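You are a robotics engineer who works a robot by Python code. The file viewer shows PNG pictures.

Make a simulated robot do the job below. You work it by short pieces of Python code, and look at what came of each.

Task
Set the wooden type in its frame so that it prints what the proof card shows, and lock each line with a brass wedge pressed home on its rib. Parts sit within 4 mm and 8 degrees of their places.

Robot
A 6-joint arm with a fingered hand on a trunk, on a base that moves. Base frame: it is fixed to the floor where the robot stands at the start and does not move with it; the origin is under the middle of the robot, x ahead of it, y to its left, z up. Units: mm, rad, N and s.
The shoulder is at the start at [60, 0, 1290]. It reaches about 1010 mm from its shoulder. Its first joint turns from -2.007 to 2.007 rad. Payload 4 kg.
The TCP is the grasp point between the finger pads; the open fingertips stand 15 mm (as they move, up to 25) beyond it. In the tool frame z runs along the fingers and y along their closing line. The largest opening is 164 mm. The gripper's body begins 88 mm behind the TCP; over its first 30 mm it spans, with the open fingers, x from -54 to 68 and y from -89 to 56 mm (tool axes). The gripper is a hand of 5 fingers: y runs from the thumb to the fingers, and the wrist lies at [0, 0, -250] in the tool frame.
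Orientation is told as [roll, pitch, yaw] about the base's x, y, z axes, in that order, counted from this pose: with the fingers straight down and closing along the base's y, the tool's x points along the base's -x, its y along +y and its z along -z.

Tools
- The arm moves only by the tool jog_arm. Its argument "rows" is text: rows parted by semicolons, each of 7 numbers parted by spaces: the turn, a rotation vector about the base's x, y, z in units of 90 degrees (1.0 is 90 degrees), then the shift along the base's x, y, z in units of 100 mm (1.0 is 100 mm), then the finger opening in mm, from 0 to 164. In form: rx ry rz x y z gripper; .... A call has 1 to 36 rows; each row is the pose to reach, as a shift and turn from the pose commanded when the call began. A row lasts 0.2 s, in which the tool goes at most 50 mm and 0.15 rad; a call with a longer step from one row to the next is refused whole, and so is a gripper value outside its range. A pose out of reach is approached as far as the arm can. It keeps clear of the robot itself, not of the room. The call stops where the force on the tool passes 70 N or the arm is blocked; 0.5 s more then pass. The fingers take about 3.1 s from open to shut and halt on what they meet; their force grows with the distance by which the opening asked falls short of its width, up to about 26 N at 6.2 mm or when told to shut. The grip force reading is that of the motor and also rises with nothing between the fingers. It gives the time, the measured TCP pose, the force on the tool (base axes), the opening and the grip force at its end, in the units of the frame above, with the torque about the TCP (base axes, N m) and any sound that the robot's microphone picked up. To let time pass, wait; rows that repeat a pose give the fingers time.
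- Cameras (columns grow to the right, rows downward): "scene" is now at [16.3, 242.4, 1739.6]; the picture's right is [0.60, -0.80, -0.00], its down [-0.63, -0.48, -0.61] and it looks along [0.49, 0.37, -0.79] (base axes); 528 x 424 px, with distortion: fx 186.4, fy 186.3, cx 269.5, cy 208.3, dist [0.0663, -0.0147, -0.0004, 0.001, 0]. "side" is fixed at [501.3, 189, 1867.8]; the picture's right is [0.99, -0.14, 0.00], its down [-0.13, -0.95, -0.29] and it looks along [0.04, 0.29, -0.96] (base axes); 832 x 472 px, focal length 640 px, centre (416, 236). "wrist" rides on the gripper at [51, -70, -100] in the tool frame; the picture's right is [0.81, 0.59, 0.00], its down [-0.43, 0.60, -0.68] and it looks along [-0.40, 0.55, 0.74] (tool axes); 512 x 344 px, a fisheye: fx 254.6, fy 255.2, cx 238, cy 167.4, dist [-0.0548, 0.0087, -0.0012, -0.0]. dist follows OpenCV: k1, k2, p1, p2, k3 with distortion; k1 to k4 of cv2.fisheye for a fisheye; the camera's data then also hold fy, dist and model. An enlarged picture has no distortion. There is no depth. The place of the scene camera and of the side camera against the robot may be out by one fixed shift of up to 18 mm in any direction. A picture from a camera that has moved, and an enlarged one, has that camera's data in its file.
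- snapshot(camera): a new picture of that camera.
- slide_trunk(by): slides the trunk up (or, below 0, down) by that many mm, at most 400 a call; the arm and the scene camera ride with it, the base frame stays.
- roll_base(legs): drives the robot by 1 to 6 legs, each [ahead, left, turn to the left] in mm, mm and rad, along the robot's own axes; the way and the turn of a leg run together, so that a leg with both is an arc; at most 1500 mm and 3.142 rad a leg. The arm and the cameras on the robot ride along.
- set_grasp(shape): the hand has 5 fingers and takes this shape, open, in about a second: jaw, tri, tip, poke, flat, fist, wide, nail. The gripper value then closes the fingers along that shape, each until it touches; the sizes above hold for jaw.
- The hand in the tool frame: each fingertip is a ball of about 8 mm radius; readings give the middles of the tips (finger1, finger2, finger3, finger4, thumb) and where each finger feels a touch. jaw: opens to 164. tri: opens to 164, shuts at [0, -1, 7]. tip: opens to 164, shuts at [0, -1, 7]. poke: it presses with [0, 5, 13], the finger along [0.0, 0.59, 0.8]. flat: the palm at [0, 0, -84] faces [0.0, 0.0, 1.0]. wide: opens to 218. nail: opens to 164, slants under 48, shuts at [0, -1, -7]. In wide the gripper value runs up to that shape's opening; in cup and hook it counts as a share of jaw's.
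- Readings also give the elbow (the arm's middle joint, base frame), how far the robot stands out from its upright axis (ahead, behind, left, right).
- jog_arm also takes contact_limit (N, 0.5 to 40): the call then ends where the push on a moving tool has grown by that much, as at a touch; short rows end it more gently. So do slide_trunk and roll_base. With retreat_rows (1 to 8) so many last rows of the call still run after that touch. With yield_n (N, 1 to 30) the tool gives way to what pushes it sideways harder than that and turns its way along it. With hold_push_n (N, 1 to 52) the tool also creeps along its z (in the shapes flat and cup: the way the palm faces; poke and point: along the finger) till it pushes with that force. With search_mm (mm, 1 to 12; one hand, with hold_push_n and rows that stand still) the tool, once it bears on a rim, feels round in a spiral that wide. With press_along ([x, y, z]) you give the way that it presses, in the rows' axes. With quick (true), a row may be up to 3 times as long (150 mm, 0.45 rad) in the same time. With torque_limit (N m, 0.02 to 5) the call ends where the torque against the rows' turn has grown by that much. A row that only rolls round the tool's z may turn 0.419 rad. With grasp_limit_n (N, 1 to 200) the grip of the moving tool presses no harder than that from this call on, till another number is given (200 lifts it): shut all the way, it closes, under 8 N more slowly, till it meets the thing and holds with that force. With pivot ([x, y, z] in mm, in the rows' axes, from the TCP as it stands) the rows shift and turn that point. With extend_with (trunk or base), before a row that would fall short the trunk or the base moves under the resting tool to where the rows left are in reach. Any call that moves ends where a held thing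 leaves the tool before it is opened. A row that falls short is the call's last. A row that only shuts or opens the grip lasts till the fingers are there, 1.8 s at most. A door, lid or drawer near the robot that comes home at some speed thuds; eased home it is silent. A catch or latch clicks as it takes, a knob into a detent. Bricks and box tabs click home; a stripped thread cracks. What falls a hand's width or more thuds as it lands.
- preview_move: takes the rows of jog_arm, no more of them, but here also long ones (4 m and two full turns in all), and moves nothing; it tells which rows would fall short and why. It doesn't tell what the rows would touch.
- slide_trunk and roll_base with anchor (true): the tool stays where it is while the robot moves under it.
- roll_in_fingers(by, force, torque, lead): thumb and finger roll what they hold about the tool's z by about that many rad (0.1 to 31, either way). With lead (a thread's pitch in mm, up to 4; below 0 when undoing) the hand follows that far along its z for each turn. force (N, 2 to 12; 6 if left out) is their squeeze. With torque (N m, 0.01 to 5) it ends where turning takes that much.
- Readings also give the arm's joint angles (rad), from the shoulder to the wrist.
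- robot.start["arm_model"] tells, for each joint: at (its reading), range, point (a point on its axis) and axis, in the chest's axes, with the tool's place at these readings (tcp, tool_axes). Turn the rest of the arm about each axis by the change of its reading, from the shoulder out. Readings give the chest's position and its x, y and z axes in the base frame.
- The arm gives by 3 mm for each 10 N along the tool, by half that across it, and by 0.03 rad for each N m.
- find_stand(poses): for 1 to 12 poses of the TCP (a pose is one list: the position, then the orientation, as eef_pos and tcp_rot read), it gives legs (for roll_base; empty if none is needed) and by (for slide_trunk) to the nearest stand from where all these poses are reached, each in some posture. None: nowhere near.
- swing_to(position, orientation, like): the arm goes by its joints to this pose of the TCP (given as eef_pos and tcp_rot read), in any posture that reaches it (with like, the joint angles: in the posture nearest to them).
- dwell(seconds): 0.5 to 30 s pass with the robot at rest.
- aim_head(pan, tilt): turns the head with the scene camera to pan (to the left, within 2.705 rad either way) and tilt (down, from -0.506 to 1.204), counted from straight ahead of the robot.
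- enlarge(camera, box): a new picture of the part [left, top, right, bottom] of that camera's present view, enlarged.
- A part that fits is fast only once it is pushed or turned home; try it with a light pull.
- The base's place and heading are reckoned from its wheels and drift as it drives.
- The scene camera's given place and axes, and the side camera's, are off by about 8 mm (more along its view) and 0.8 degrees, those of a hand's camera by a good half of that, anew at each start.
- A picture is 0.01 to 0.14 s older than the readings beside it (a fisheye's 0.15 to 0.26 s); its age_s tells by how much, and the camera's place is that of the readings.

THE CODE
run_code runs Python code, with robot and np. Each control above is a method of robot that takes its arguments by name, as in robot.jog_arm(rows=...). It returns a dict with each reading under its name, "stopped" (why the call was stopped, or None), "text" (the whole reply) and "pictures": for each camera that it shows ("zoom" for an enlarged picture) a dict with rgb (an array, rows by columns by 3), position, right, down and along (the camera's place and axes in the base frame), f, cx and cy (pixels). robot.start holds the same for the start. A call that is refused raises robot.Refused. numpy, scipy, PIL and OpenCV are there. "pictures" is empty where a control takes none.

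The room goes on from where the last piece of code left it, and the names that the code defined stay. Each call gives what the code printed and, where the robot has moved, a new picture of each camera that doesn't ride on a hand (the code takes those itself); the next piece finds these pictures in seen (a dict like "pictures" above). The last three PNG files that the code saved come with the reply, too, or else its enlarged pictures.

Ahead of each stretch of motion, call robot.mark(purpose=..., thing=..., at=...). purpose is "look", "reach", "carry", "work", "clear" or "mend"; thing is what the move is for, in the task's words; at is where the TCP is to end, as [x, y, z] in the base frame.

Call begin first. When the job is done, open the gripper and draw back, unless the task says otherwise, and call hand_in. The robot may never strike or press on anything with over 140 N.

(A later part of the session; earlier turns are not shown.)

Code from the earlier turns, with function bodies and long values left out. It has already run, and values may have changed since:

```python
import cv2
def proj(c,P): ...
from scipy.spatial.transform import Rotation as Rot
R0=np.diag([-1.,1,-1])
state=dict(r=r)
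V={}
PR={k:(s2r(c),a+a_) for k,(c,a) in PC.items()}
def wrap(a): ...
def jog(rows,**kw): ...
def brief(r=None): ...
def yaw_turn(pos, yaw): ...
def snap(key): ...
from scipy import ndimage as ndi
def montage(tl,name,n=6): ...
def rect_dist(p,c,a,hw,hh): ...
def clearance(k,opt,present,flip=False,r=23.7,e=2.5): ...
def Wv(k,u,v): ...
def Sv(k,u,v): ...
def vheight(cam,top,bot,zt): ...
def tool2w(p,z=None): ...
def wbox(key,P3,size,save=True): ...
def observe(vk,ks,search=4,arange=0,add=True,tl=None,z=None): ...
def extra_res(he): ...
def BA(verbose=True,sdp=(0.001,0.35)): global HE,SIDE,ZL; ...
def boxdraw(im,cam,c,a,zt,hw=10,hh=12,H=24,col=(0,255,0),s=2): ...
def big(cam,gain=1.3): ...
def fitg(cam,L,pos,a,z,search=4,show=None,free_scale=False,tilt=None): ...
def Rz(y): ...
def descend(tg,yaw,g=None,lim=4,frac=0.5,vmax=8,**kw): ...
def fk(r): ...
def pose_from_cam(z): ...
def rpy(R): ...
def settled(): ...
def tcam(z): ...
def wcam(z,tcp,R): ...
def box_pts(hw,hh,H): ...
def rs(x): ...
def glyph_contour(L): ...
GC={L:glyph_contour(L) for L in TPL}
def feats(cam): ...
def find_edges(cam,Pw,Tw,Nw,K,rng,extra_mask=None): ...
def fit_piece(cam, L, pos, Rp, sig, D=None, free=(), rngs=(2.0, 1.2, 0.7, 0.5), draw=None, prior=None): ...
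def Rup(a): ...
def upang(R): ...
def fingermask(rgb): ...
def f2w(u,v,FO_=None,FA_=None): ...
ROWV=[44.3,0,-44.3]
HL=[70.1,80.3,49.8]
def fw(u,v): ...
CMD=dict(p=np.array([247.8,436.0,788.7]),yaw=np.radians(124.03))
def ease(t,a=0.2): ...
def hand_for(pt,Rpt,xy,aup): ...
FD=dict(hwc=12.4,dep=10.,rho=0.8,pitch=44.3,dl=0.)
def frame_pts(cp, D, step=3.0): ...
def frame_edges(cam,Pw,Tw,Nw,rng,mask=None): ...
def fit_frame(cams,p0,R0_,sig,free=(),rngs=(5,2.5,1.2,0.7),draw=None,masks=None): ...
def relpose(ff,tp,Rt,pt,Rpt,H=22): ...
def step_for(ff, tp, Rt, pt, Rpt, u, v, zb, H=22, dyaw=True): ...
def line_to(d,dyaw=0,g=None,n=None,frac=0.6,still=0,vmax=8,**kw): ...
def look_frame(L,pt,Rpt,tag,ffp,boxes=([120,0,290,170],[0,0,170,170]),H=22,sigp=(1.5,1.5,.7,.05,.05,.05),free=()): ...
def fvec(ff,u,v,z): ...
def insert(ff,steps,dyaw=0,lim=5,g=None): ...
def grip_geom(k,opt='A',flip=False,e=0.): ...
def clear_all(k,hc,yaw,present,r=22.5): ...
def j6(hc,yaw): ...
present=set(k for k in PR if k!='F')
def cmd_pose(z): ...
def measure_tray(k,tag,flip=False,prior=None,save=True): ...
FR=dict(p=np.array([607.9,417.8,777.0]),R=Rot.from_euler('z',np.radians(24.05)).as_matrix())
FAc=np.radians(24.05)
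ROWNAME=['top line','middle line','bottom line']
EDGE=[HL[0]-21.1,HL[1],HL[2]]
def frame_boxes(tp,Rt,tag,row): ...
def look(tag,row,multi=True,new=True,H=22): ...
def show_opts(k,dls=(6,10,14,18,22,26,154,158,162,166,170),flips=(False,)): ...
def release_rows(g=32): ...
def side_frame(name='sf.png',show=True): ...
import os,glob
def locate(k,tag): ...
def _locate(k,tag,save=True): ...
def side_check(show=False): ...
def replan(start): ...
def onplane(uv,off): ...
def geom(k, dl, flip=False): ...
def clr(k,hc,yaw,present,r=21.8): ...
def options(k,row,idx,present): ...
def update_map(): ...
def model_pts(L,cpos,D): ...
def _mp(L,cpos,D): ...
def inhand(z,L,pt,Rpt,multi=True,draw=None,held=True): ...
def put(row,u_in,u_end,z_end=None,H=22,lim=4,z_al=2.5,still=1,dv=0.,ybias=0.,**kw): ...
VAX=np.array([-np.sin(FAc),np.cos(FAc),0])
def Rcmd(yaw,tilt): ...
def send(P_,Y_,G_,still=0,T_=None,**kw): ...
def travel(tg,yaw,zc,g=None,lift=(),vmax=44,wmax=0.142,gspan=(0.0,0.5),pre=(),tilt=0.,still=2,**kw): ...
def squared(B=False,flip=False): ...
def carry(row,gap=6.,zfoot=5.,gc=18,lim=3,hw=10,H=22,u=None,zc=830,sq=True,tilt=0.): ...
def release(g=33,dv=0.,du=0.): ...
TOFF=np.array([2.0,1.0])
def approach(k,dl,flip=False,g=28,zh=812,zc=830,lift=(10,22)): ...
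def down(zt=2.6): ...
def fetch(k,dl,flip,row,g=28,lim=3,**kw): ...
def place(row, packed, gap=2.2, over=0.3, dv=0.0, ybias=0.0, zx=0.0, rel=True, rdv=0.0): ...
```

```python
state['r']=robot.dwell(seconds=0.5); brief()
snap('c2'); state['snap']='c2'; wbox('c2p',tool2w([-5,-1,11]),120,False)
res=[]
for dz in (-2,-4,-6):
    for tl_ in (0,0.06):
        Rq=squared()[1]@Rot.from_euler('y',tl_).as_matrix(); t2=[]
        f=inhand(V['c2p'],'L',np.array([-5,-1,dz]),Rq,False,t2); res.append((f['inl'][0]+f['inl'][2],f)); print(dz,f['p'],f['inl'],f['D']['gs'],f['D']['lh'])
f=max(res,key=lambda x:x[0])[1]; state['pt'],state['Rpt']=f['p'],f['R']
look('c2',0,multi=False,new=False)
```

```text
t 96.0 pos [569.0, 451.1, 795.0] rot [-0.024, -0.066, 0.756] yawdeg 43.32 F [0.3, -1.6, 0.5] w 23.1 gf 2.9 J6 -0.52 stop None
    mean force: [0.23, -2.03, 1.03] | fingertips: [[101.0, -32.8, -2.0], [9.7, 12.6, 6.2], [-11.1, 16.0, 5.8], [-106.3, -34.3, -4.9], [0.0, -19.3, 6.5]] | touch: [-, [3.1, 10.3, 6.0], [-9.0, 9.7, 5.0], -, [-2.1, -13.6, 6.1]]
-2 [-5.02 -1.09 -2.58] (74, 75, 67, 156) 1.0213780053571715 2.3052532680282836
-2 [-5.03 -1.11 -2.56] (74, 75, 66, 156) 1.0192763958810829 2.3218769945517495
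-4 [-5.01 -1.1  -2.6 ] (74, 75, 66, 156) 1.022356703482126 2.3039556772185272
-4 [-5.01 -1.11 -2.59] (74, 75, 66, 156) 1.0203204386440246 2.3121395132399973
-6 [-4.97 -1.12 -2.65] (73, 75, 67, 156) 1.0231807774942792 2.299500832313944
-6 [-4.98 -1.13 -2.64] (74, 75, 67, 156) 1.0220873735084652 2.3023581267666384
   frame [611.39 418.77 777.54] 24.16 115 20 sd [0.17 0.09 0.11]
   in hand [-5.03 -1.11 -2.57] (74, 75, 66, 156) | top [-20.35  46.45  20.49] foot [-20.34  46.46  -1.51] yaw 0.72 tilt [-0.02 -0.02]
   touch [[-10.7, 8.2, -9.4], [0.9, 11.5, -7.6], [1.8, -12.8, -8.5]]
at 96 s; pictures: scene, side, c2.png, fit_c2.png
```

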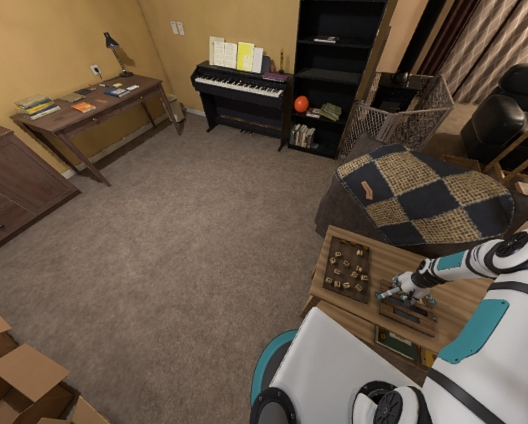

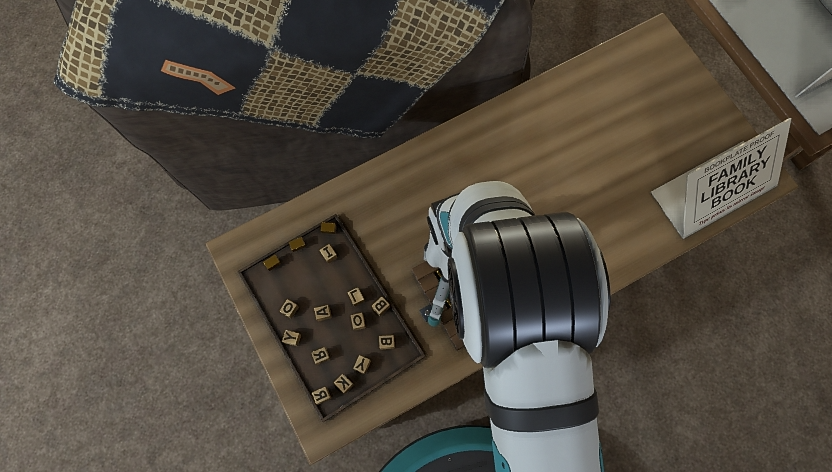

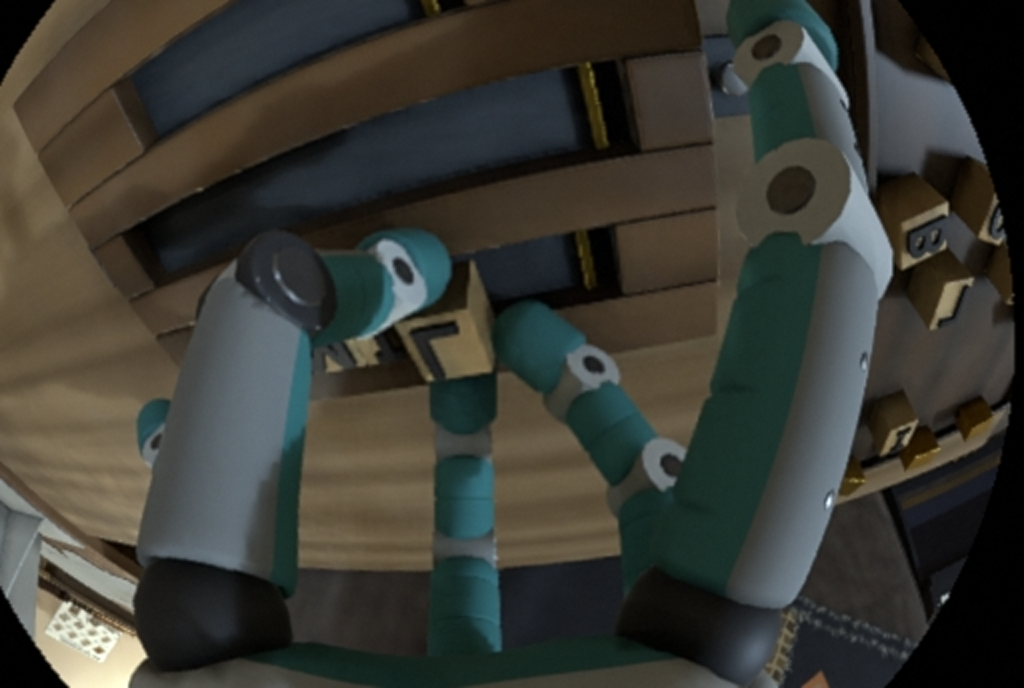

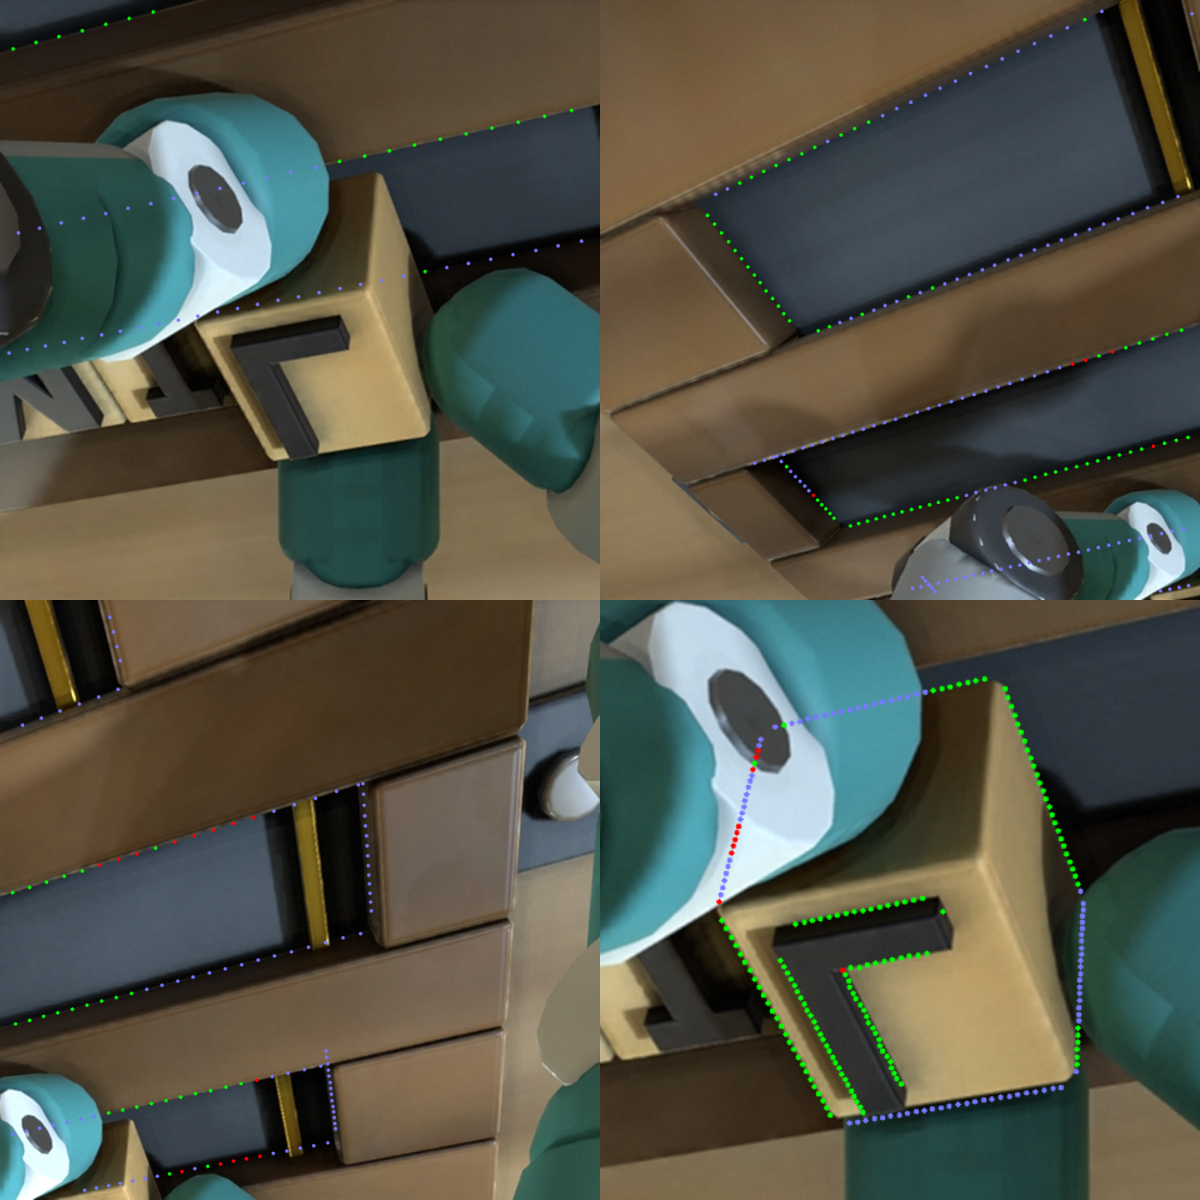

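```python
robot.mark(purpose='mend',thing='type L onto the channel',at=(CMD['p']+fvec(FR,-.3,-2.1,-1)).tolist())
p=CMD['p'].copy(); r=send([p+fvec(FR,-.2,-1.2,0),p+fvec(FR,-.3,-2.1,-.3),p+fvec(FR,-.3,-2.1,-1.1)],[CMD['yaw']-0.008]*3,[18]*3,still=2,contact_limit=4); brief(r); print(np.array(r['force'])@FR['R'])
look('c2',0,multi=False); os.remove('c2.png')
```

```text
t 97.2 pos [567.9, 448.7, 795.5] rot [-0.024, -0.065, 0.747] yawdeg 42.80 F [-0.3, 0.7, 0.7] w 23.1 gf 3.0 J6 -0.506 stop None
    mean force: [0.07, 0.14, -0.39] | fingertips: [[101.0, -32.8, -2.0], [9.7, 12.6, 6.2], [-13.0, 15.9, 6.2], [-106.3, -34.3, -4.9], [0.0, -19.3, 6.5]] | touch: [-, -, [-9.1, 9.8, 5.9], -, [-1.4, -12.5, 5.9]] | joints allow a turn about the tool's z of: [3.491, -2.443]
[0.01 0.76 0.7 ]
   frame [611.57 418.67 777.3 ] 24.11 105 19 sd [0.18 0.09 0.11]
   in hand [-4.92 -1.02 -2.83] (74, 75, 68, 156) | top [-20.95  44.51  19.89] foot [-20.69  44.5   -2.1 ] yaw 0.21 tilt [-0.66  0.03]
   touch [[1.1, 11.6, -8.7], [0.8, -12.0, -8.7]]
at 97 s; pictures: scene, side, fit_c2.png
```

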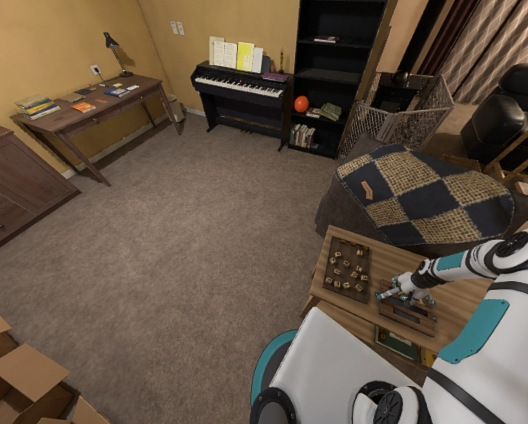

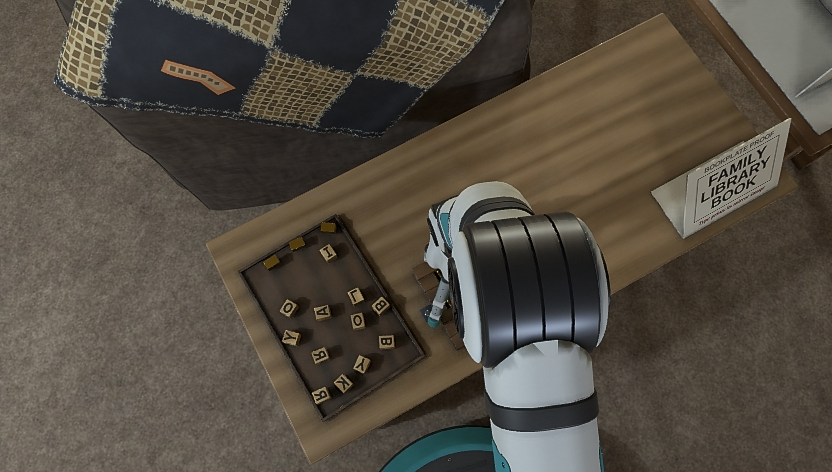

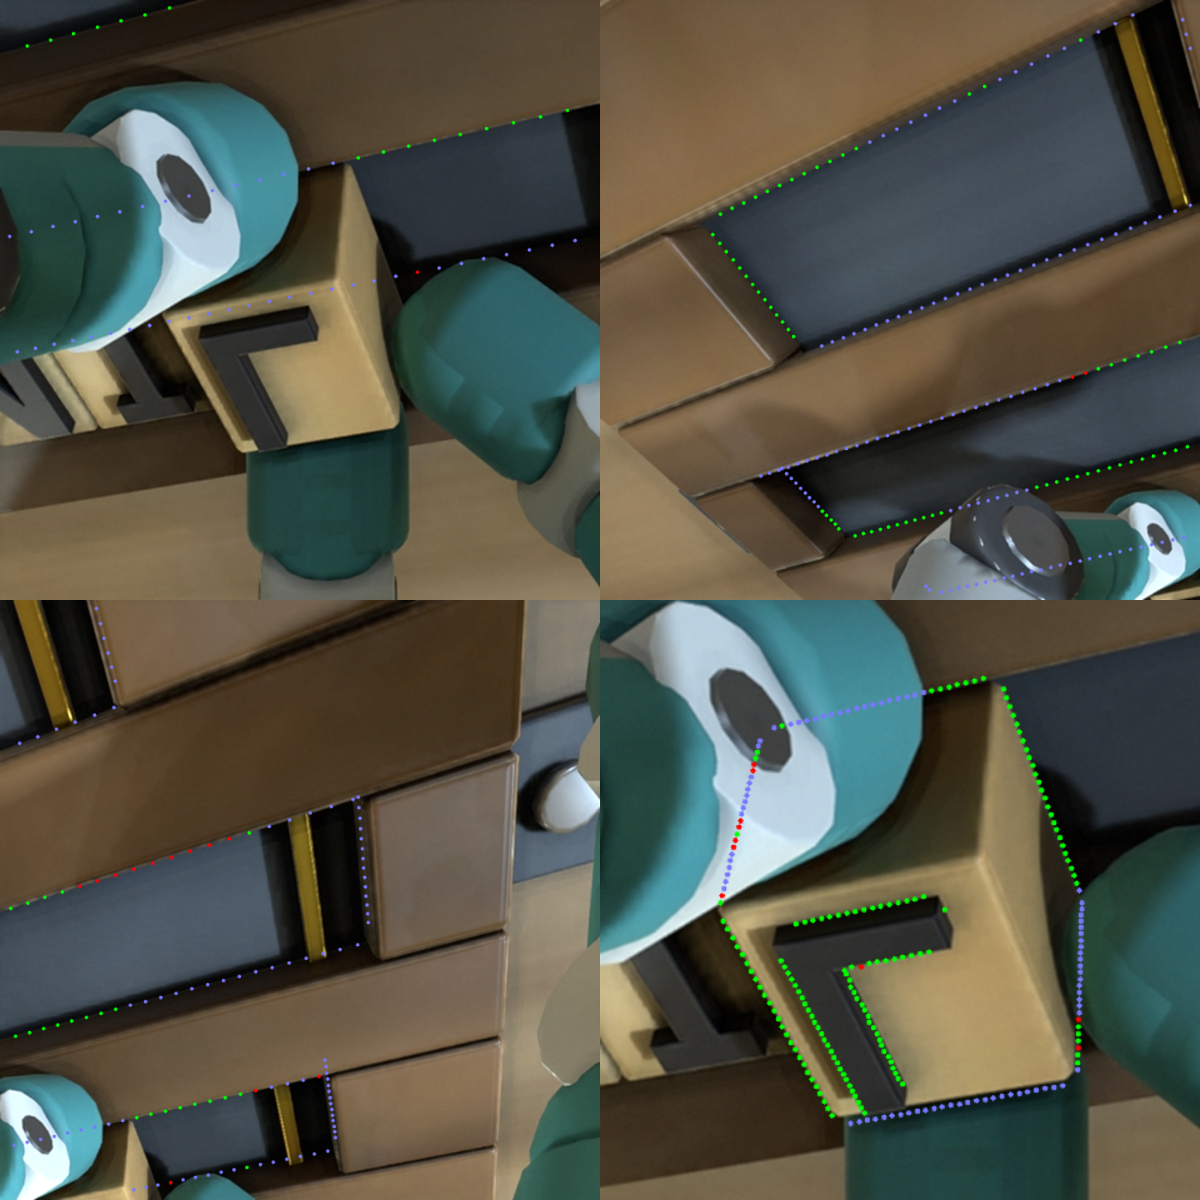

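```python
def check_set(row,L,u,tag='c3'):
    snap(tag); state['snap']=tag; tp,Rt=cmd_pose(V[tag]); w=FR['p']+FR['R']@[u,ROWV[row],12]; wbox(tag+'p',w-[0,0,8],120,False)
    ks=[tag+'p']+frame_boxes(tp,Rt,tag,row); cams=[wcam(V[q],tp,Rt) for q in ks]
    ff=fit_frame(cams,FR['p'],FR['R'],[2,2,2,.003,.003,.01],rngs=(4,2,1.0,0.6)); best=None
    for du in (0,-1.5,1.5,-3):
        t2=[]; f=fit_piece(cams[0],L,ff['p']+ff['R']@[u+du,ROWV[row],12],ff['R'],[2,1,1.5,.03,.05,.03],draw=t2,free=('gs',) if L in GC else ())
        if best is None or f['inl'][0]+f['inl'][2]>best[0]: best=(f['inl'][0]+f['inl'][2],f,t2)
    f=best[1]; montage(best[2],'fit_'+tag+'.png',1); q=(f['p']-ff['p'])@ff['R']; Rr=ff['R'].T@f['R']
    print('   set',L,q,'yaw %.1f'%np.degrees(wrap(upang(Rr)-np.pi/2)),'tilt',np.degrees(Rr[:2,2]),f['inl']); return q
release(); q=check_set(0,'L',-20.7)
```

```text
t 99.0 pos [569.1, 446.5, 799.1] rot [-0.024, -0.065, 0.747] yawdeg 42.80 F [0.3, 0.0, -0.8] w 32.7 gf 0.1 J6 -0.51 stop None
    fingertips: [[109.8, -36.3, -7.8], [15.6, 20.0, 6.7], [-14.3, 19.7, 6.5], [-112.9, -36.2, -11.1], [0.0, -23.3, 6.2]] | joints allow a turn about the tool's z of: [3.491, -2.443]
   free: True
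   set L [-20.26  45.45   9.83] yaw 0.1 tilt [-0.52  0.37] (73, 75, 96, 156)
at 99 s; pictures: scene, side, c3.png, fit_c3.png
```

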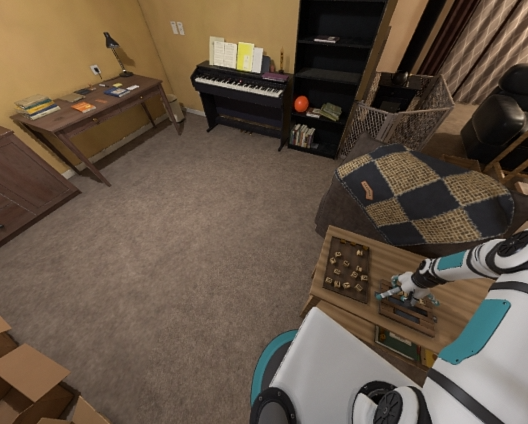

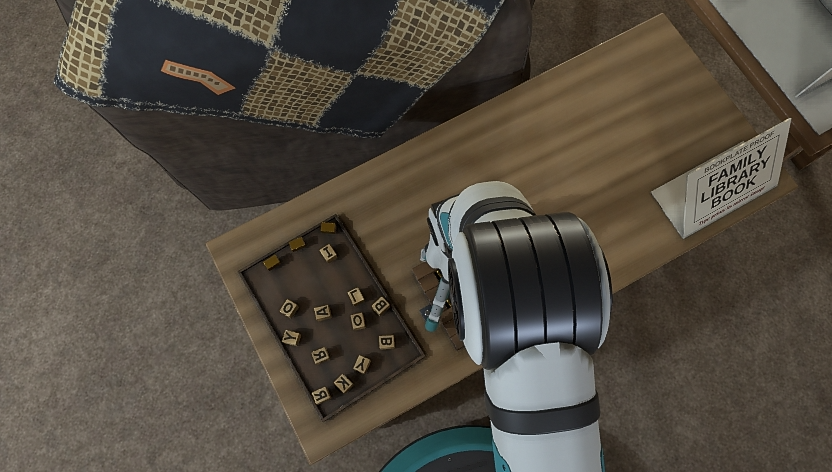

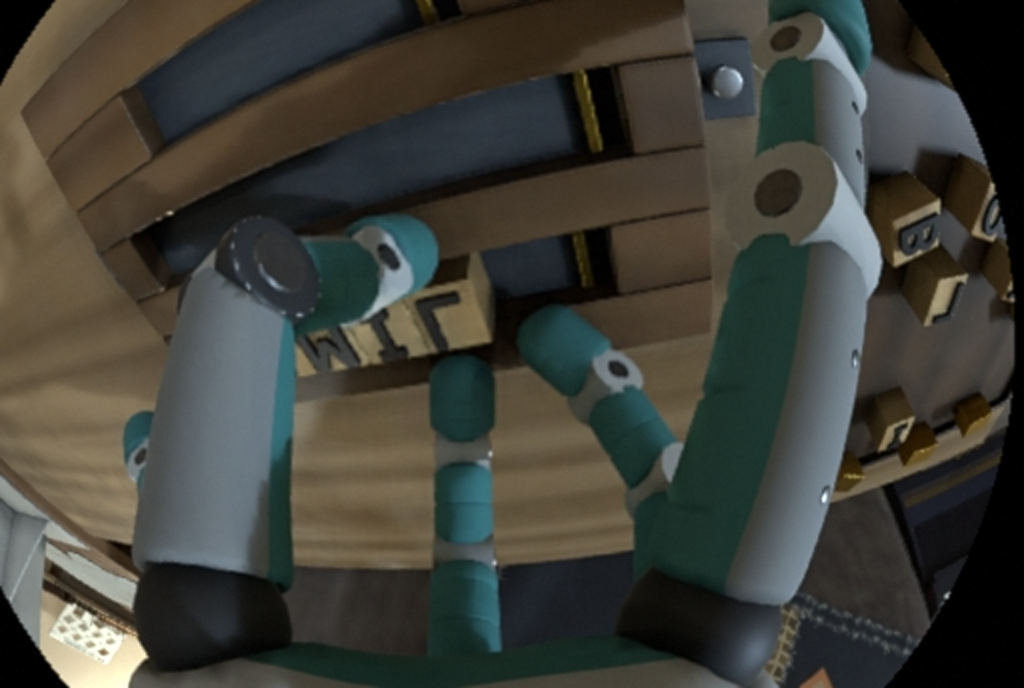

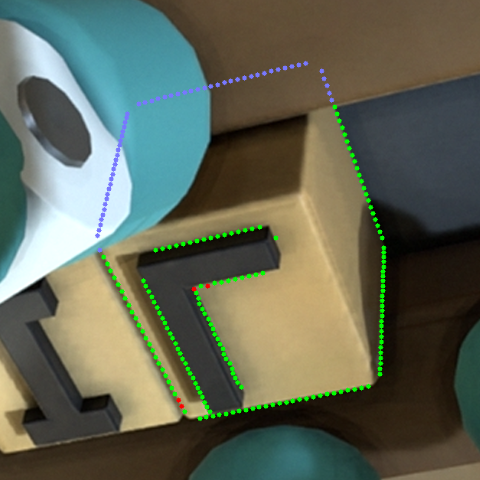

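```python
def frame_edges(cam,Pw,Tw,Nw,rng,mask=None):
    if 'ff' not in cam:
        t_=cv2.GaussianBlur(cam['rgb'].astype(np.float32),(0,0),0.8)
        cam['ff']=(t_,(t_[...,2]-t_[...,0])/(t_[...,0]+t_[...,2]+10),(t_[...,1]-t_[...,0])/(t_[...,0]+t_[...,1]+10),np.log(t_[...,0]+8))
    t_,f,g,lr=cam['ff']
    dep=(Pw-cam['position'])@cam['along']; front=dep>30
    uv=proj(cam,Pw); t=proj(cam,Pw+0.2*Tw)-uv; t/=np.linalg.norm(t,axis=1)[:,None]; n=np.c_[-t[:,1],t[:,0]]
    n*=np.sign(((proj(cam,Pw+0.2*Nw)-uv)*n).sum(1))[:,None]
    ppm=cam['f']/np.maximum(dep,30); R_=np.maximum(2.5,rng*ppm); s=np.linspace(-1,1,61)[None]*R_[:,None]
    def at(img,s): return np.mean([ndi.map_coordinates(img,[uv[:,1,None]+n[:,1,None]*s+t[:,1,None]*o,uv[:,0,None]+n[:,0,None]*s+t[:,0,None]*o],order=1,mode='nearest') for o in (-4,-2,0,2,4)],0)
    fc=np.clip(f,-0.25,0.2); sc=at(fc,s+0.7)-at(fc,s-0.7); j=sc.argmax(1); sj=s[np.arange(len(j)),j][:,None]
    a,b=at(f,sj-4)[:,0],at(f,sj+4)[:,0]; gb=at(g,sj+4)[:,0]; lum=at(t_[...,2],sj+4)[:,0]; ra=at(t_[...,0],sj-4)[:,0]
    H_,W_=f.shape; ins=(uv[:,0]>6)&(uv[:,0]<W_-7)&(uv[:,1]>6)&(uv[:,1]<H_-7)&front
    ok=ins&(a<-0.04)&(b>-0.03)&(b-a>0.11)&(gb<0.2)&(gb<b+0.05)&(lum<125)&(j>0)&(j<60)&(ra<150)
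    return uv+n*sj,n,ok,ppm,ins
for tag in ('c1','c2','c3'):
    tp,Rt=pose_from_cam(V[tag]); cams=[wcam(V[tag+q],tp,Rt) for q in ('p','0','1')]
    for free in ((),('hwc','dep'),('hwc','dep','rho')):
        tl=[]; ff=fit_frame(cams,FR['p'],FR['R'],[3,3,3,.003,.003,.01],rngs=(4,2,1.0,0.6),free=free,draw=tl)
        print(tag,(tp-ff['p'])@ff['R'],np.degrees(Rot.from_matrix(ff['R']@FR['R'].T).as_rotvec()),{k:round(float(v),2) for k,v in ff['D'].items()},ff['n'],ff['nend'])
    if tag=='c1': montage(tl,'fits.png',3)
```

```text
c1 [-33.27  41.61  28.45] [-0.18  0.41  0.03] {'hwc': 12.45, 'dep': 9.0, 'rho': 0.8, 'pitch': 44.3, 'dl': 0.0} 199 18
c1 [-33.09  41.75  28.21] [-0.05  0.23  0.08] {'hwc': 12.34, 'dep': 9.11, 'rho': 0.8, 'pitch': 44.3, 'dl': 0.0} 191 19
c1 [-33.06  41.82  28.97] [0.03 0.32 0.09] {'hwc': 12.38, 'dep': 8.44, 'rho': -0.4, 'pitch': 44.3, 'dl': 0.0} 187 17
c2 [-26.94  44.    16.76] [0.09 0.43 0.03] {'hwc': 12.45, 'dep': 9.0, 'rho': 0.8, 'pitch': 44.3, 'dl': 0.0} 166 33
c2 [-26.72  44.05  16.35] [0.26 0.26 0.06] {'hwc': 12.51, 'dep': 9.78, 'rho': 0.8, 'pitch': 44.3, 'dl': 0.0} 164 33
c2 [-26.67  44.06  17.99] [0.27 0.23 0.09] {'hwc': 12.51, 'dep': 8.16, 'rho': -1.57, 'pitch': 44.3, 'dl': 0.0} 164 32
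c3 [-27.52  43.26  21.08] [0.03 0.39 0.04] {'hwc': 12.45, 'dep': 9.0, 'rho': 0.8, 'pitch': 44.3, 'dl': 0.0} 186 38
c3 [-27.35  43.32  20.72] [0.12 0.25 0.1 ] {'hwc': 12.49, 'dep': 9.68, 'rho': 0.8, 'pitch': 44.3, 'dl': 0.0} 176 37
c3 [-27.35  43.37  22.09] [0.18 0.28 0.13] {'hwc': 12.5, 'dep': 8.26, 'rho': -1.23, 'pitch': 44.3, 'dl': 0.0} 179 41
at 99 s; pictures: none, as the robot has not moved
```

```python
FR['p']=np.array([611.6,418.8,777.5])
def dev(): return (state['ff']['p']-FR['p'])@FR['R']
def blend(wt):
    ff=dict(state['ff']); ff['p']=FR['p']+(ff['p']-FR['p'])*wt; state['ff']=ff
def place(row,packed,gap=2.2,over=0.3,dv=0.,ybias=0.,zx=0.,rel=True,rdv=0.):
    lean=state['bot'][0]-state['top'][0]; pt=state['pt']; u_in=EDGE[row]-10-gap-max(0,-lean*0.7); print('   deviation',dev())
    if abs(dev()[1])>0.8 or abs(state['dy'])>0.06:
        blend(0.3); d,dyw=step_for(*[state[k] for k in ('ff','tp','Rt','pt','Rpt')],u_in-0.3,ROWV[row],2.2)
        brief(line_to(d,dyw,n=2,frac=1,still=2,contact_limit=4)); look('c1',row,multi=False); os.remove('c1.png'); print('   deviation',dev()); blend(0.75)
        lean=state['bot'][0]-state['top'][0]; z_al=1.6
    else: blend(0.4); z_al=2.5
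    r=put(row,u_in,packed+lean*0.78+over,z_end=max(-7.0,17.8+zx-pt[2]-22),dv=dv,ybias=ybias,z_al=z_al)
    look('c2',row,multi=False); os.remove('c2.png'); b=state['bot']; print('   deviation',dev())
    if r['stopped']: CMD['p']=CMD['p']-0.7*(state['ff']['p']-FR['p'])*[1,1,0]
    else: FR['p']=FR['p']+0.35*(state['ff']['p']-FR['p'])
    i=state['inl']; ok=b[2]<-3.5 and abs(b[1]-ROWV[row])<1.3 and abs(state['dy'])<0.05 and abs(b[0]-packed)<2.5 and i[0]>0.6*i[1]
    print('   in channel:',ok)
    if ok and rel:
        EDGE[row]=min(b[0],state['top'][0])-10.1
        return release(dv=rdv)
    return False
EDGE[0]=-30.8
lost=update_map(); print(lost)
for k in ('Y1','Y2'): print(options(k,0,5,present)[:3])
```

```text
tray check, off: {'W1': ([-0.3, 0.9], np.float64(0.0), 0.72), 'W2': ([-0.5, 0.9], np.float64(-1.3), 0.73), 'W3': ([-0.7, 0.5], np.float64(-0.6), 0.65)}
{}
[(0.3, 'Y1', 17, False, (15.2, 'R1'), (1.7, 'R2'), -51), (0.5, 'Y1', 14, False, (14.2, 'R1'), (7.5, 'R2'), -48), (0.8, 'Y1', 11, False, (13.3, 'R1'), (13.1, 'R2'), -45)]
[(1.9, 'Y2', 29, False, (1.4, 'K'), (2.6, 'Y1'), -155), (5.1, 'Y2', 26, False, (0.8, 'K'), (-1.0, 'Y1'), -152), (6.9, 'Y2', 23, False, (0.2, 'K'), (-1.3, 'Y1'), -149)]
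at 99 s; pictures: 268_zoom.png, 269_zoom.png, 270_zoom.png
```

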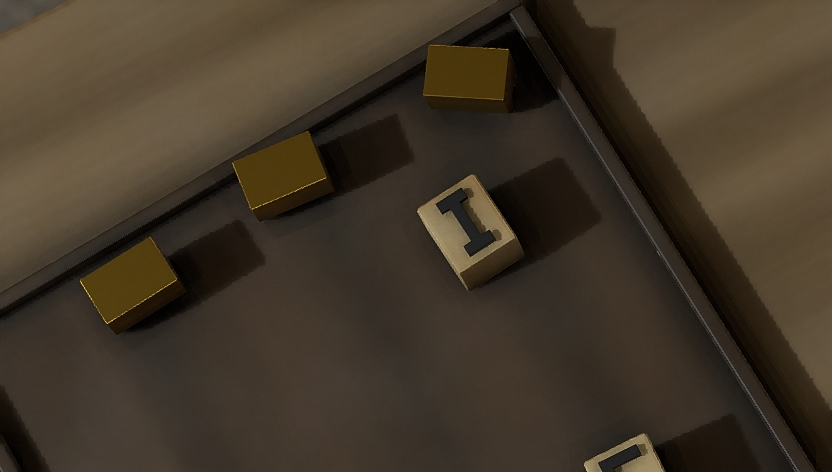

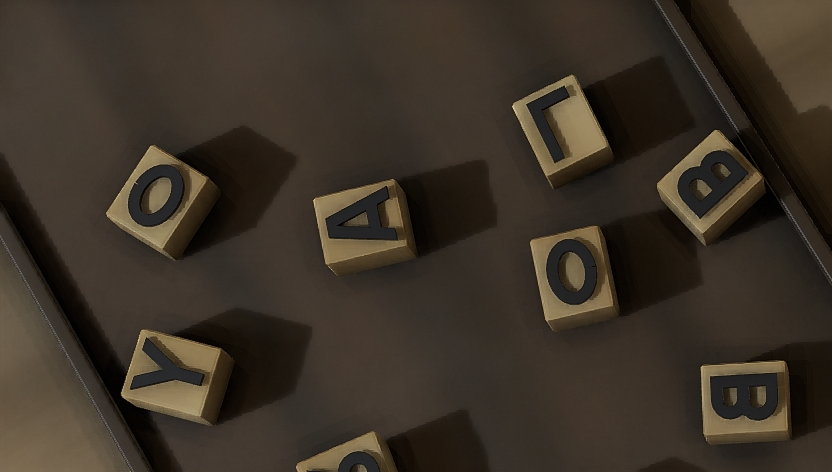

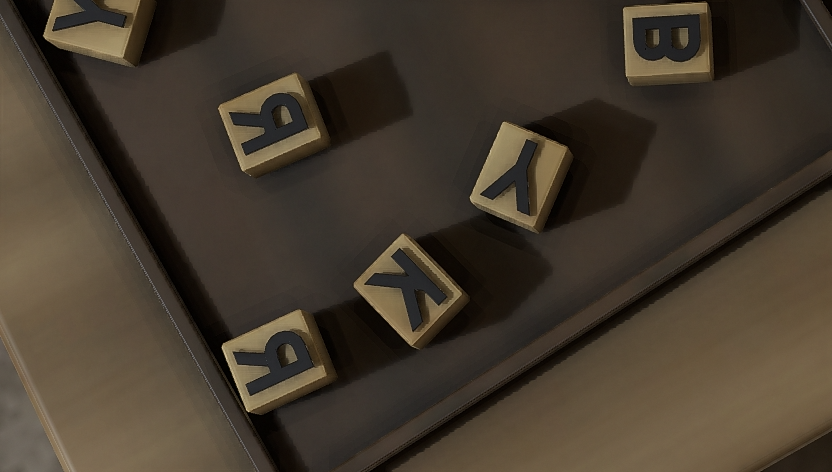

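```python
def inhand(z,L,pt,Rpt,multi=True,draw=None,held=True):
    cam=tcam(z); res=[]; k,dl,flip=state['pick']; B=dl>90; ax=0 if flip in ('L','R') else 1
    pc=np.array([5.5 if B else -5.5,-1.3,7.])
    def prior(p,R):
        n=R[:,ax]; return np.array([((p-pc)@n)/0.2,(n[2]+0.0)/0.005]) if held else np.zeros(1)
    rz=lambda da:Rot.from_euler('z',da).as_matrix()@Rpt
    starts=[(np.zeros(3),Rpt)]+[(np.zeros(3),rz(da)) for da in (-0.08,0.08)]+[(np.array(off,float),Rpt) for off in ([0,0,-2],[0,0,1.5],[1.5,0,0],[-1.5,0,0],[0,0,-4.5])]+[(np.zeros(3),rz(da)) for da in (-0.16,0.16)]
    for off,Rq in starts:
        t2=[]; f=fit_piece(cam,L,pt+off,Rq,[2.5,2.5,2,.08,.08,.1],free=('gs','lh') if L in GC else (),draw=t2,prior=prior,rngs=(2,1.3,1.0,0.7)); res.append((f['inl'][0]+f['inl'][2],f,t2[0]))
        i=f['inl']
        if (not multi or len(res)>=3) and i[1] and i[0]>0.88*i[1] and i[2]>50: break
    s,f,im=max(res,key=lambda x:x[0])
    if draw is not None: draw.append(im)
    return f
fetch('Y2',28,False,0,gap=4.5,tilt=4)
```

```text
rows 22 turn 138 J6 -2.46
t 104.2 pos [395.1, 289.9, 811.5] rot [-0.001, -0.003, -3.132] yawdeg -179.45 F [-1.0, -0.4, -0.9] w 27.6 gf 0.1 J6 -2.723 stop None
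    mean force: [-0.01, -0.04, 0.1] | fingertips: [[111.9, -37.1, -11.3], [13.2, 17.5, 7.5], [-12.9, 18.1, 7.2], [-113.2, -36.9, -11.2], [0.3, -22.0, 7.7]] | joints allow a turn about the tool's z of: [5.76, -0.349]
     Y2 [-0.82  1.22 -1.15] da 0.2 0.68
     K [-0.63  1.41 -1.06] da -1.0 0.46
     B2 [-0.4   1.63 -0.79] da 0.0 0.88
     O2 [-0.3   1.57 -0.12] da 0.3 0.79
     R2 [-1.65  0.39 -1.56] da -0.5 0.81
   map [392.09 295.03 785.36] own [392.03 295.06 785.36]
   offset [-0.43  1.59 -0.44]
t 105.5 pos [396.5, 291.6, 786.7] rot [-0.001, -0.003, -3.132] yawdeg -179.45 F [0.1, 0.6, 0.2] w 27.6 gf 0.0 J6 -2.737 stop None
    fingertips: [[110.8, -36.1, -9.0], [13.2, 17.5, 7.5], [-12.9, 18.1, 7.2], [-113.2, -36.9, -11.2], [0.3, -22.0, 7.7]] | joints allow a turn about the tool's z of: [5.76, -0.349]
   Y2 at [392.01 294.99 783.71] d [-0.05 -0.06] da -0.0 (64, 73, 87, 156)
   in tool [-5.48 -1.6   4.28]
rows 24 turn -138 J6 -0.74
t 111.1 pos [542.6, 435.4, 806.2] rot [-0.025, -0.067, 0.75] yawdeg 42.97 F [-0.2, 1.0, -0.2] w 22.4 gf 3.0 J6 -0.442 stop None
    mean force: [0.14, 0.0, -0.39] | fingertips: [[103.9, -32.5, -2.9], [8.7, 13.2, 5.0], [-10.5, 14.8, 7.4], [-102.1, -33.1, -2.0], [0.4, -19.7, 6.5]] | touch: [-, -, [-8.4, 10.0, 6.9], -, [-2.9, -12.9, 6.7]] | joints allow a turn about the tool's z of: [3.491, -2.443]
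   frame [613.54 420.74 777.85] 24.13 165 34 sd [0.06 0.04 0.1 ]
   in hand [-5.46 -1.1   2.52] (68, 72, 81, 156) | top [-49.64  43.55  25.45] foot [-48.16  43.52   3.5 ] yaw -6.68 tilt [-3.86  0.08]
   touch [[-2.0, 11.3, -4.4], [2.8, -11.8, -4.1]]
at 111 s; pictures: scene, side, sf.png, fit_c1.png
```

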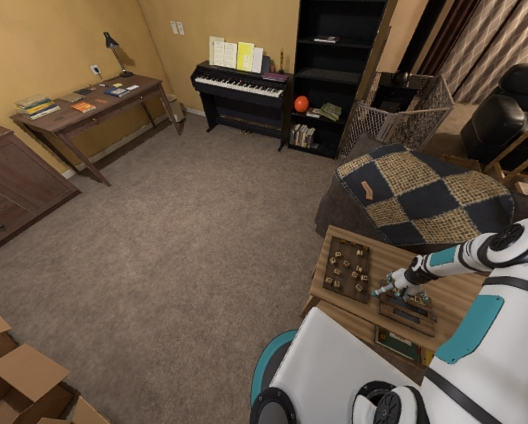

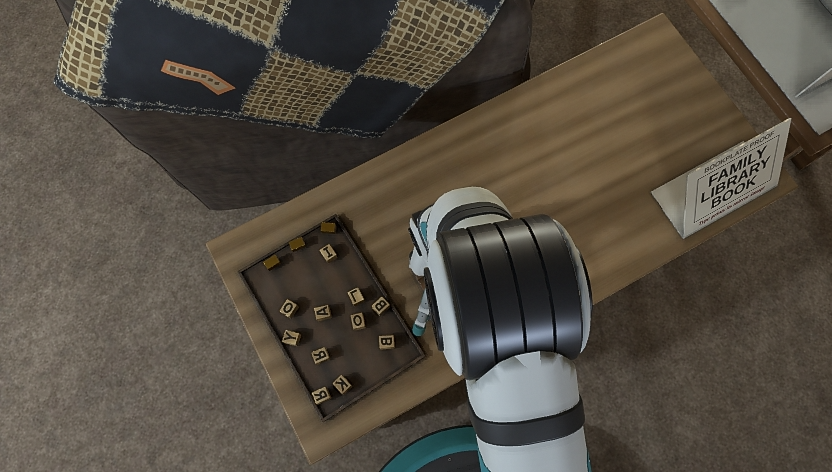

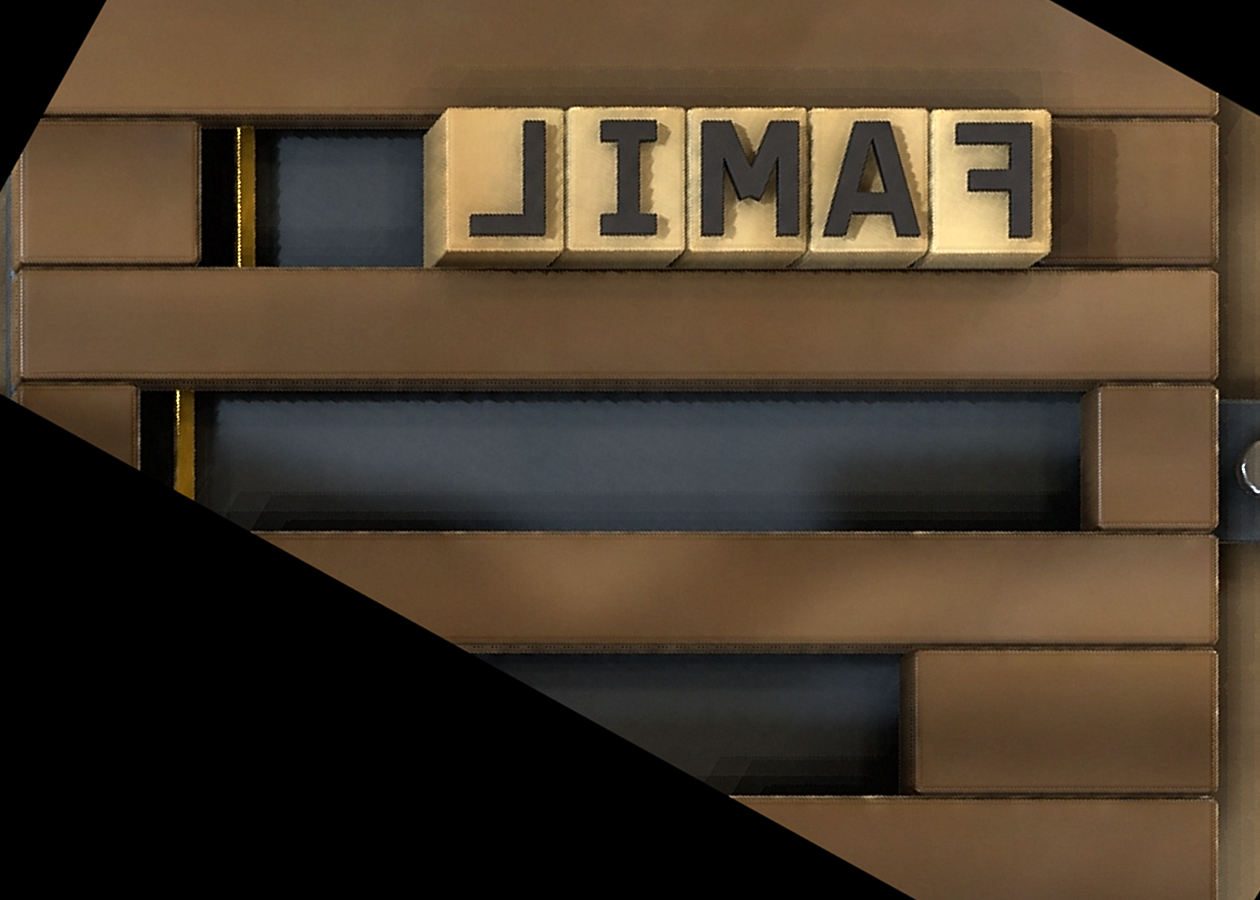

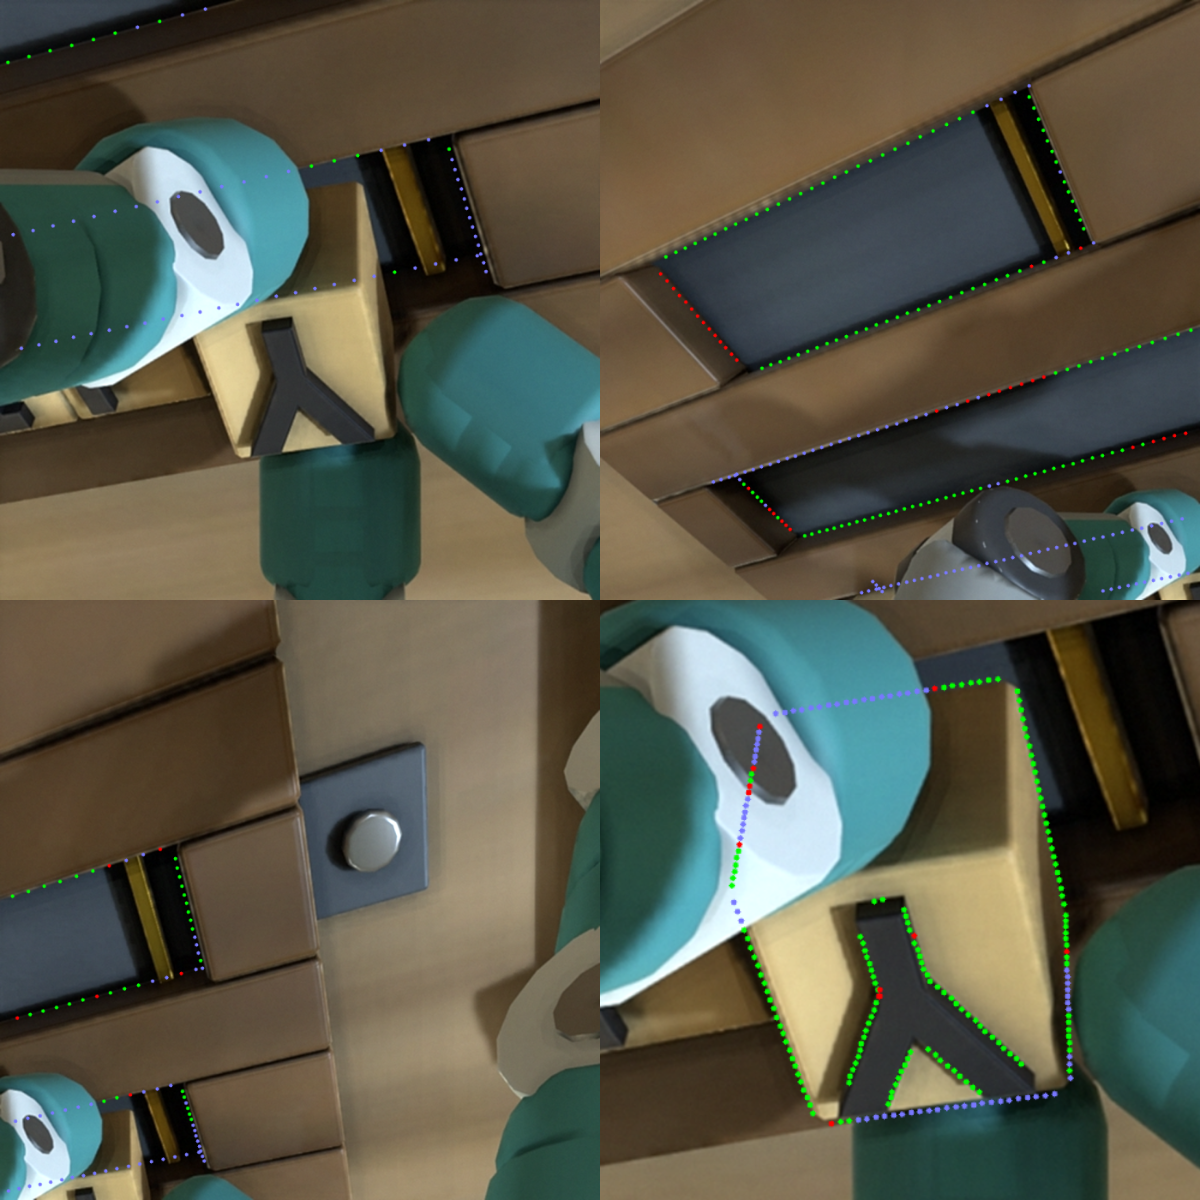

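```python
def frame_pts(cp,D,step=3.0):
    Pn=[];Tn=[];Nn=[]; hw,dep,rho=D['hwc'],D['dep'],D['rho']
    for r_ in range(3):
        vc=(1-r_)*D['pitch']
        walls=[(np.array([0,vc+s*hw,0]),np.array([0,-s,0.]),np.array([1.,0,0]),HL[r_]-2) for s in (1,-1)]+[(np.array([s*HL[r_]+(D['dl'] if s<0 else 0),vc,0]),np.array([-s,0,0.]),np.array([0,1.,0]),10.4) for s in (1,-1)]
        for c_,nin,t,half in walls:
            vis=(cp-c_)@nin>0
            if vis and nin[0]>0.5: continue
            for q in np.arange(-half,half,step if t[0] else step/2):
                p=c_+t*q
                if vis: p=p-[0,0,dep]; nn=nin
                else:
                    p=p-nin*rho-[0,0,rho]; nn=np.cross(t,p-cp); nn/=np.linalg.norm(nn); nn*=np.sign(nn@nin); p=p+rho*nn
                Pn.append(p);Tn.append(t);Nn.append(nn)
    return np.array(Pn),np.array(Tn),np.array(Nn)
for tag in ('c1','c2','c3'):
    tp,Rt=pose_from_cam(V[tag]); cams=[wcam(V[tag+q],tp,Rt) for q in ('p','0','1')]
    ff=fit_frame(cams,FR['p'],FR['R'],[3,3,3,.003,.003,.01],rngs=(4,2,1.0,0.6),free=('dl','dep'))
    print(tag,(tp-ff['p'])@ff['R'],{k:round(float(v),2) for k,v in ff['D'].items()},ff['n'],ff['nend'],ff['sd'])
```

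```text
c1 [-53.91  42.95  27.  ] {'hwc': 12.45, 'dep': 10.09, 'rho': 0.8, 'pitch': 44.3, 'dl': 1.15} 167 49 [0.2  0.09 0.23 0.   0.   0.   0.23 0.27]
c2 [-25.63  43.98  16.4 ] {'hwc': 12.45, 'dep': 9.59, 'rho': 0.8, 'pitch': 44.3, 'dl': 1.23} 157 24 [0.16 0.07 0.14 0.   0.   0.   0.22 0.16]
c3 [-26.23  43.31  20.61] {'hwc': 12.45, 'dep': 9.61, 'rho': 0.8, 'pitch': 44.3, 'dl': 1.18} 165 29 [0.18 0.08 0.15 0.   0.   0.   0.23 0.16]
at 111 s; pictures: none, as the robot has not moved
```

```python
FD.update(dep=9.8,dl=1.2); FR['p'][2]+=0.3
look('c1',0,multi=False,new=False)
place(0,-40.7,zx=0.5)
```

```text
frame [612.43 420.21 778.54] 24.13 163 46 sd [0.06 0.04 0.1 ]
   in hand [-5.46 -1.11  2.54] (68, 72, 80, 156) | top [-48.23  43.61  25.03] foot [-46.9   43.55   3.07] yaw -6.68 tilt [-3.47  0.15]
   touch [[-2.0, 11.3, -4.4], [2.8, -11.8, -4.1]]
   deviation [1.33 0.94 0.74]
t 112.2 pos [546.9, 435.8, 804.9] rot [-0.033, -0.065, 0.87] yawdeg 49.85 F [-0.8, 0.1, -0.2] w 22.4 gf 3.2 J6 -0.562 stop None
    mean force: [-0.14, 0.34, -0.28] | fingertips: [[103.9, -32.5, -2.9], [8.7, 13.2, 5.0], [-10.5, 14.8, 7.4], [-102.1, -33.1, -2.0], [0.4, -19.7, 6.5]] | touch: [-, -, [-9.2, 11.2, 7.0], -, [-2.7, -13.4, 7.9]] | joints allow a turn about the tool's z of: [3.491, -2.443]
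   frame [612.02 419.79 777.55] 23.99 189 40 sd [0.07 0.04 0.09]
   in hand [-5.47 -1.13  2.68] (68, 72, 77, 156) | top [-45.06  43.55  24.69] foot [-43.72  43.55   2.73] yaw 0.29 tilt [-3.5  0. ]
   touch [[-1.9, 12.7, -4.3], [2.8, -12.3, -5.2]]
   deviation [ 0.79  0.74 -0.25]
t 114.1 pos [550.7, 438.2, 796.4] rot [-0.033, -0.065, 0.87] yawdeg 49.85 F [-0.1, 0.5, -0.2] w 22.4 gf 2.7 J6 -0.567 stop None
    fingertips: [[103.9, -32.5, -2.9], [8.7, 13.2, 5.0], [-10.5, 14.8, 7.4], [-102.1, -33.1, -2.0], [0.4, -19.7, 6.5]] | touch: [-, -, [-8.6, 10.9, 7.0], -, [-3.0, -12.6, 7.3]] | joints allow a turn about the tool's z of: [3.491, -2.443]
   force in frame axes [ 0.11  0.5  -0.2 ] torque [-0.01, -0.01, 0.01]
   frame [611.27 419.44 778.57] 24.18 175 42 sd [0.06 0.04 0.08]
   in hand [-5.19 -1.08  2.41] (69, 73, 62, 156) | top [-40.22  44.29  14.84] foot [-40.43  44.14  -7.16] yaw 0.57 tilt [0.53 0.39]
   touch [[-1.6, 12.3, -4.7], [3.3, -11.4, -4.6]]
   deviation [-0.04  0.71  0.77]
   in channel: True
t 115.9 pos [549.2, 439.0, 800.4] rot [-0.033, -0.065, 0.87] yawdeg 49.85 F [-0.1, 0.9, -0.6] w 33.0 gf 0.0 J6 -0.571 stop None
    fingertips: [[112.5, -35.8, -10.9], [14.2, 18.8, 5.5], [-13.6, 20.0, 7.2], [-112.1, -36.3, -11.1], [0.4, -24.2, 7.5]] | joints allow a turn about the tool's z of: [3.491, -2.443]
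   free: True
at 116 s; pictures: scene, side, fit_c1.png, fit_c2.png
```

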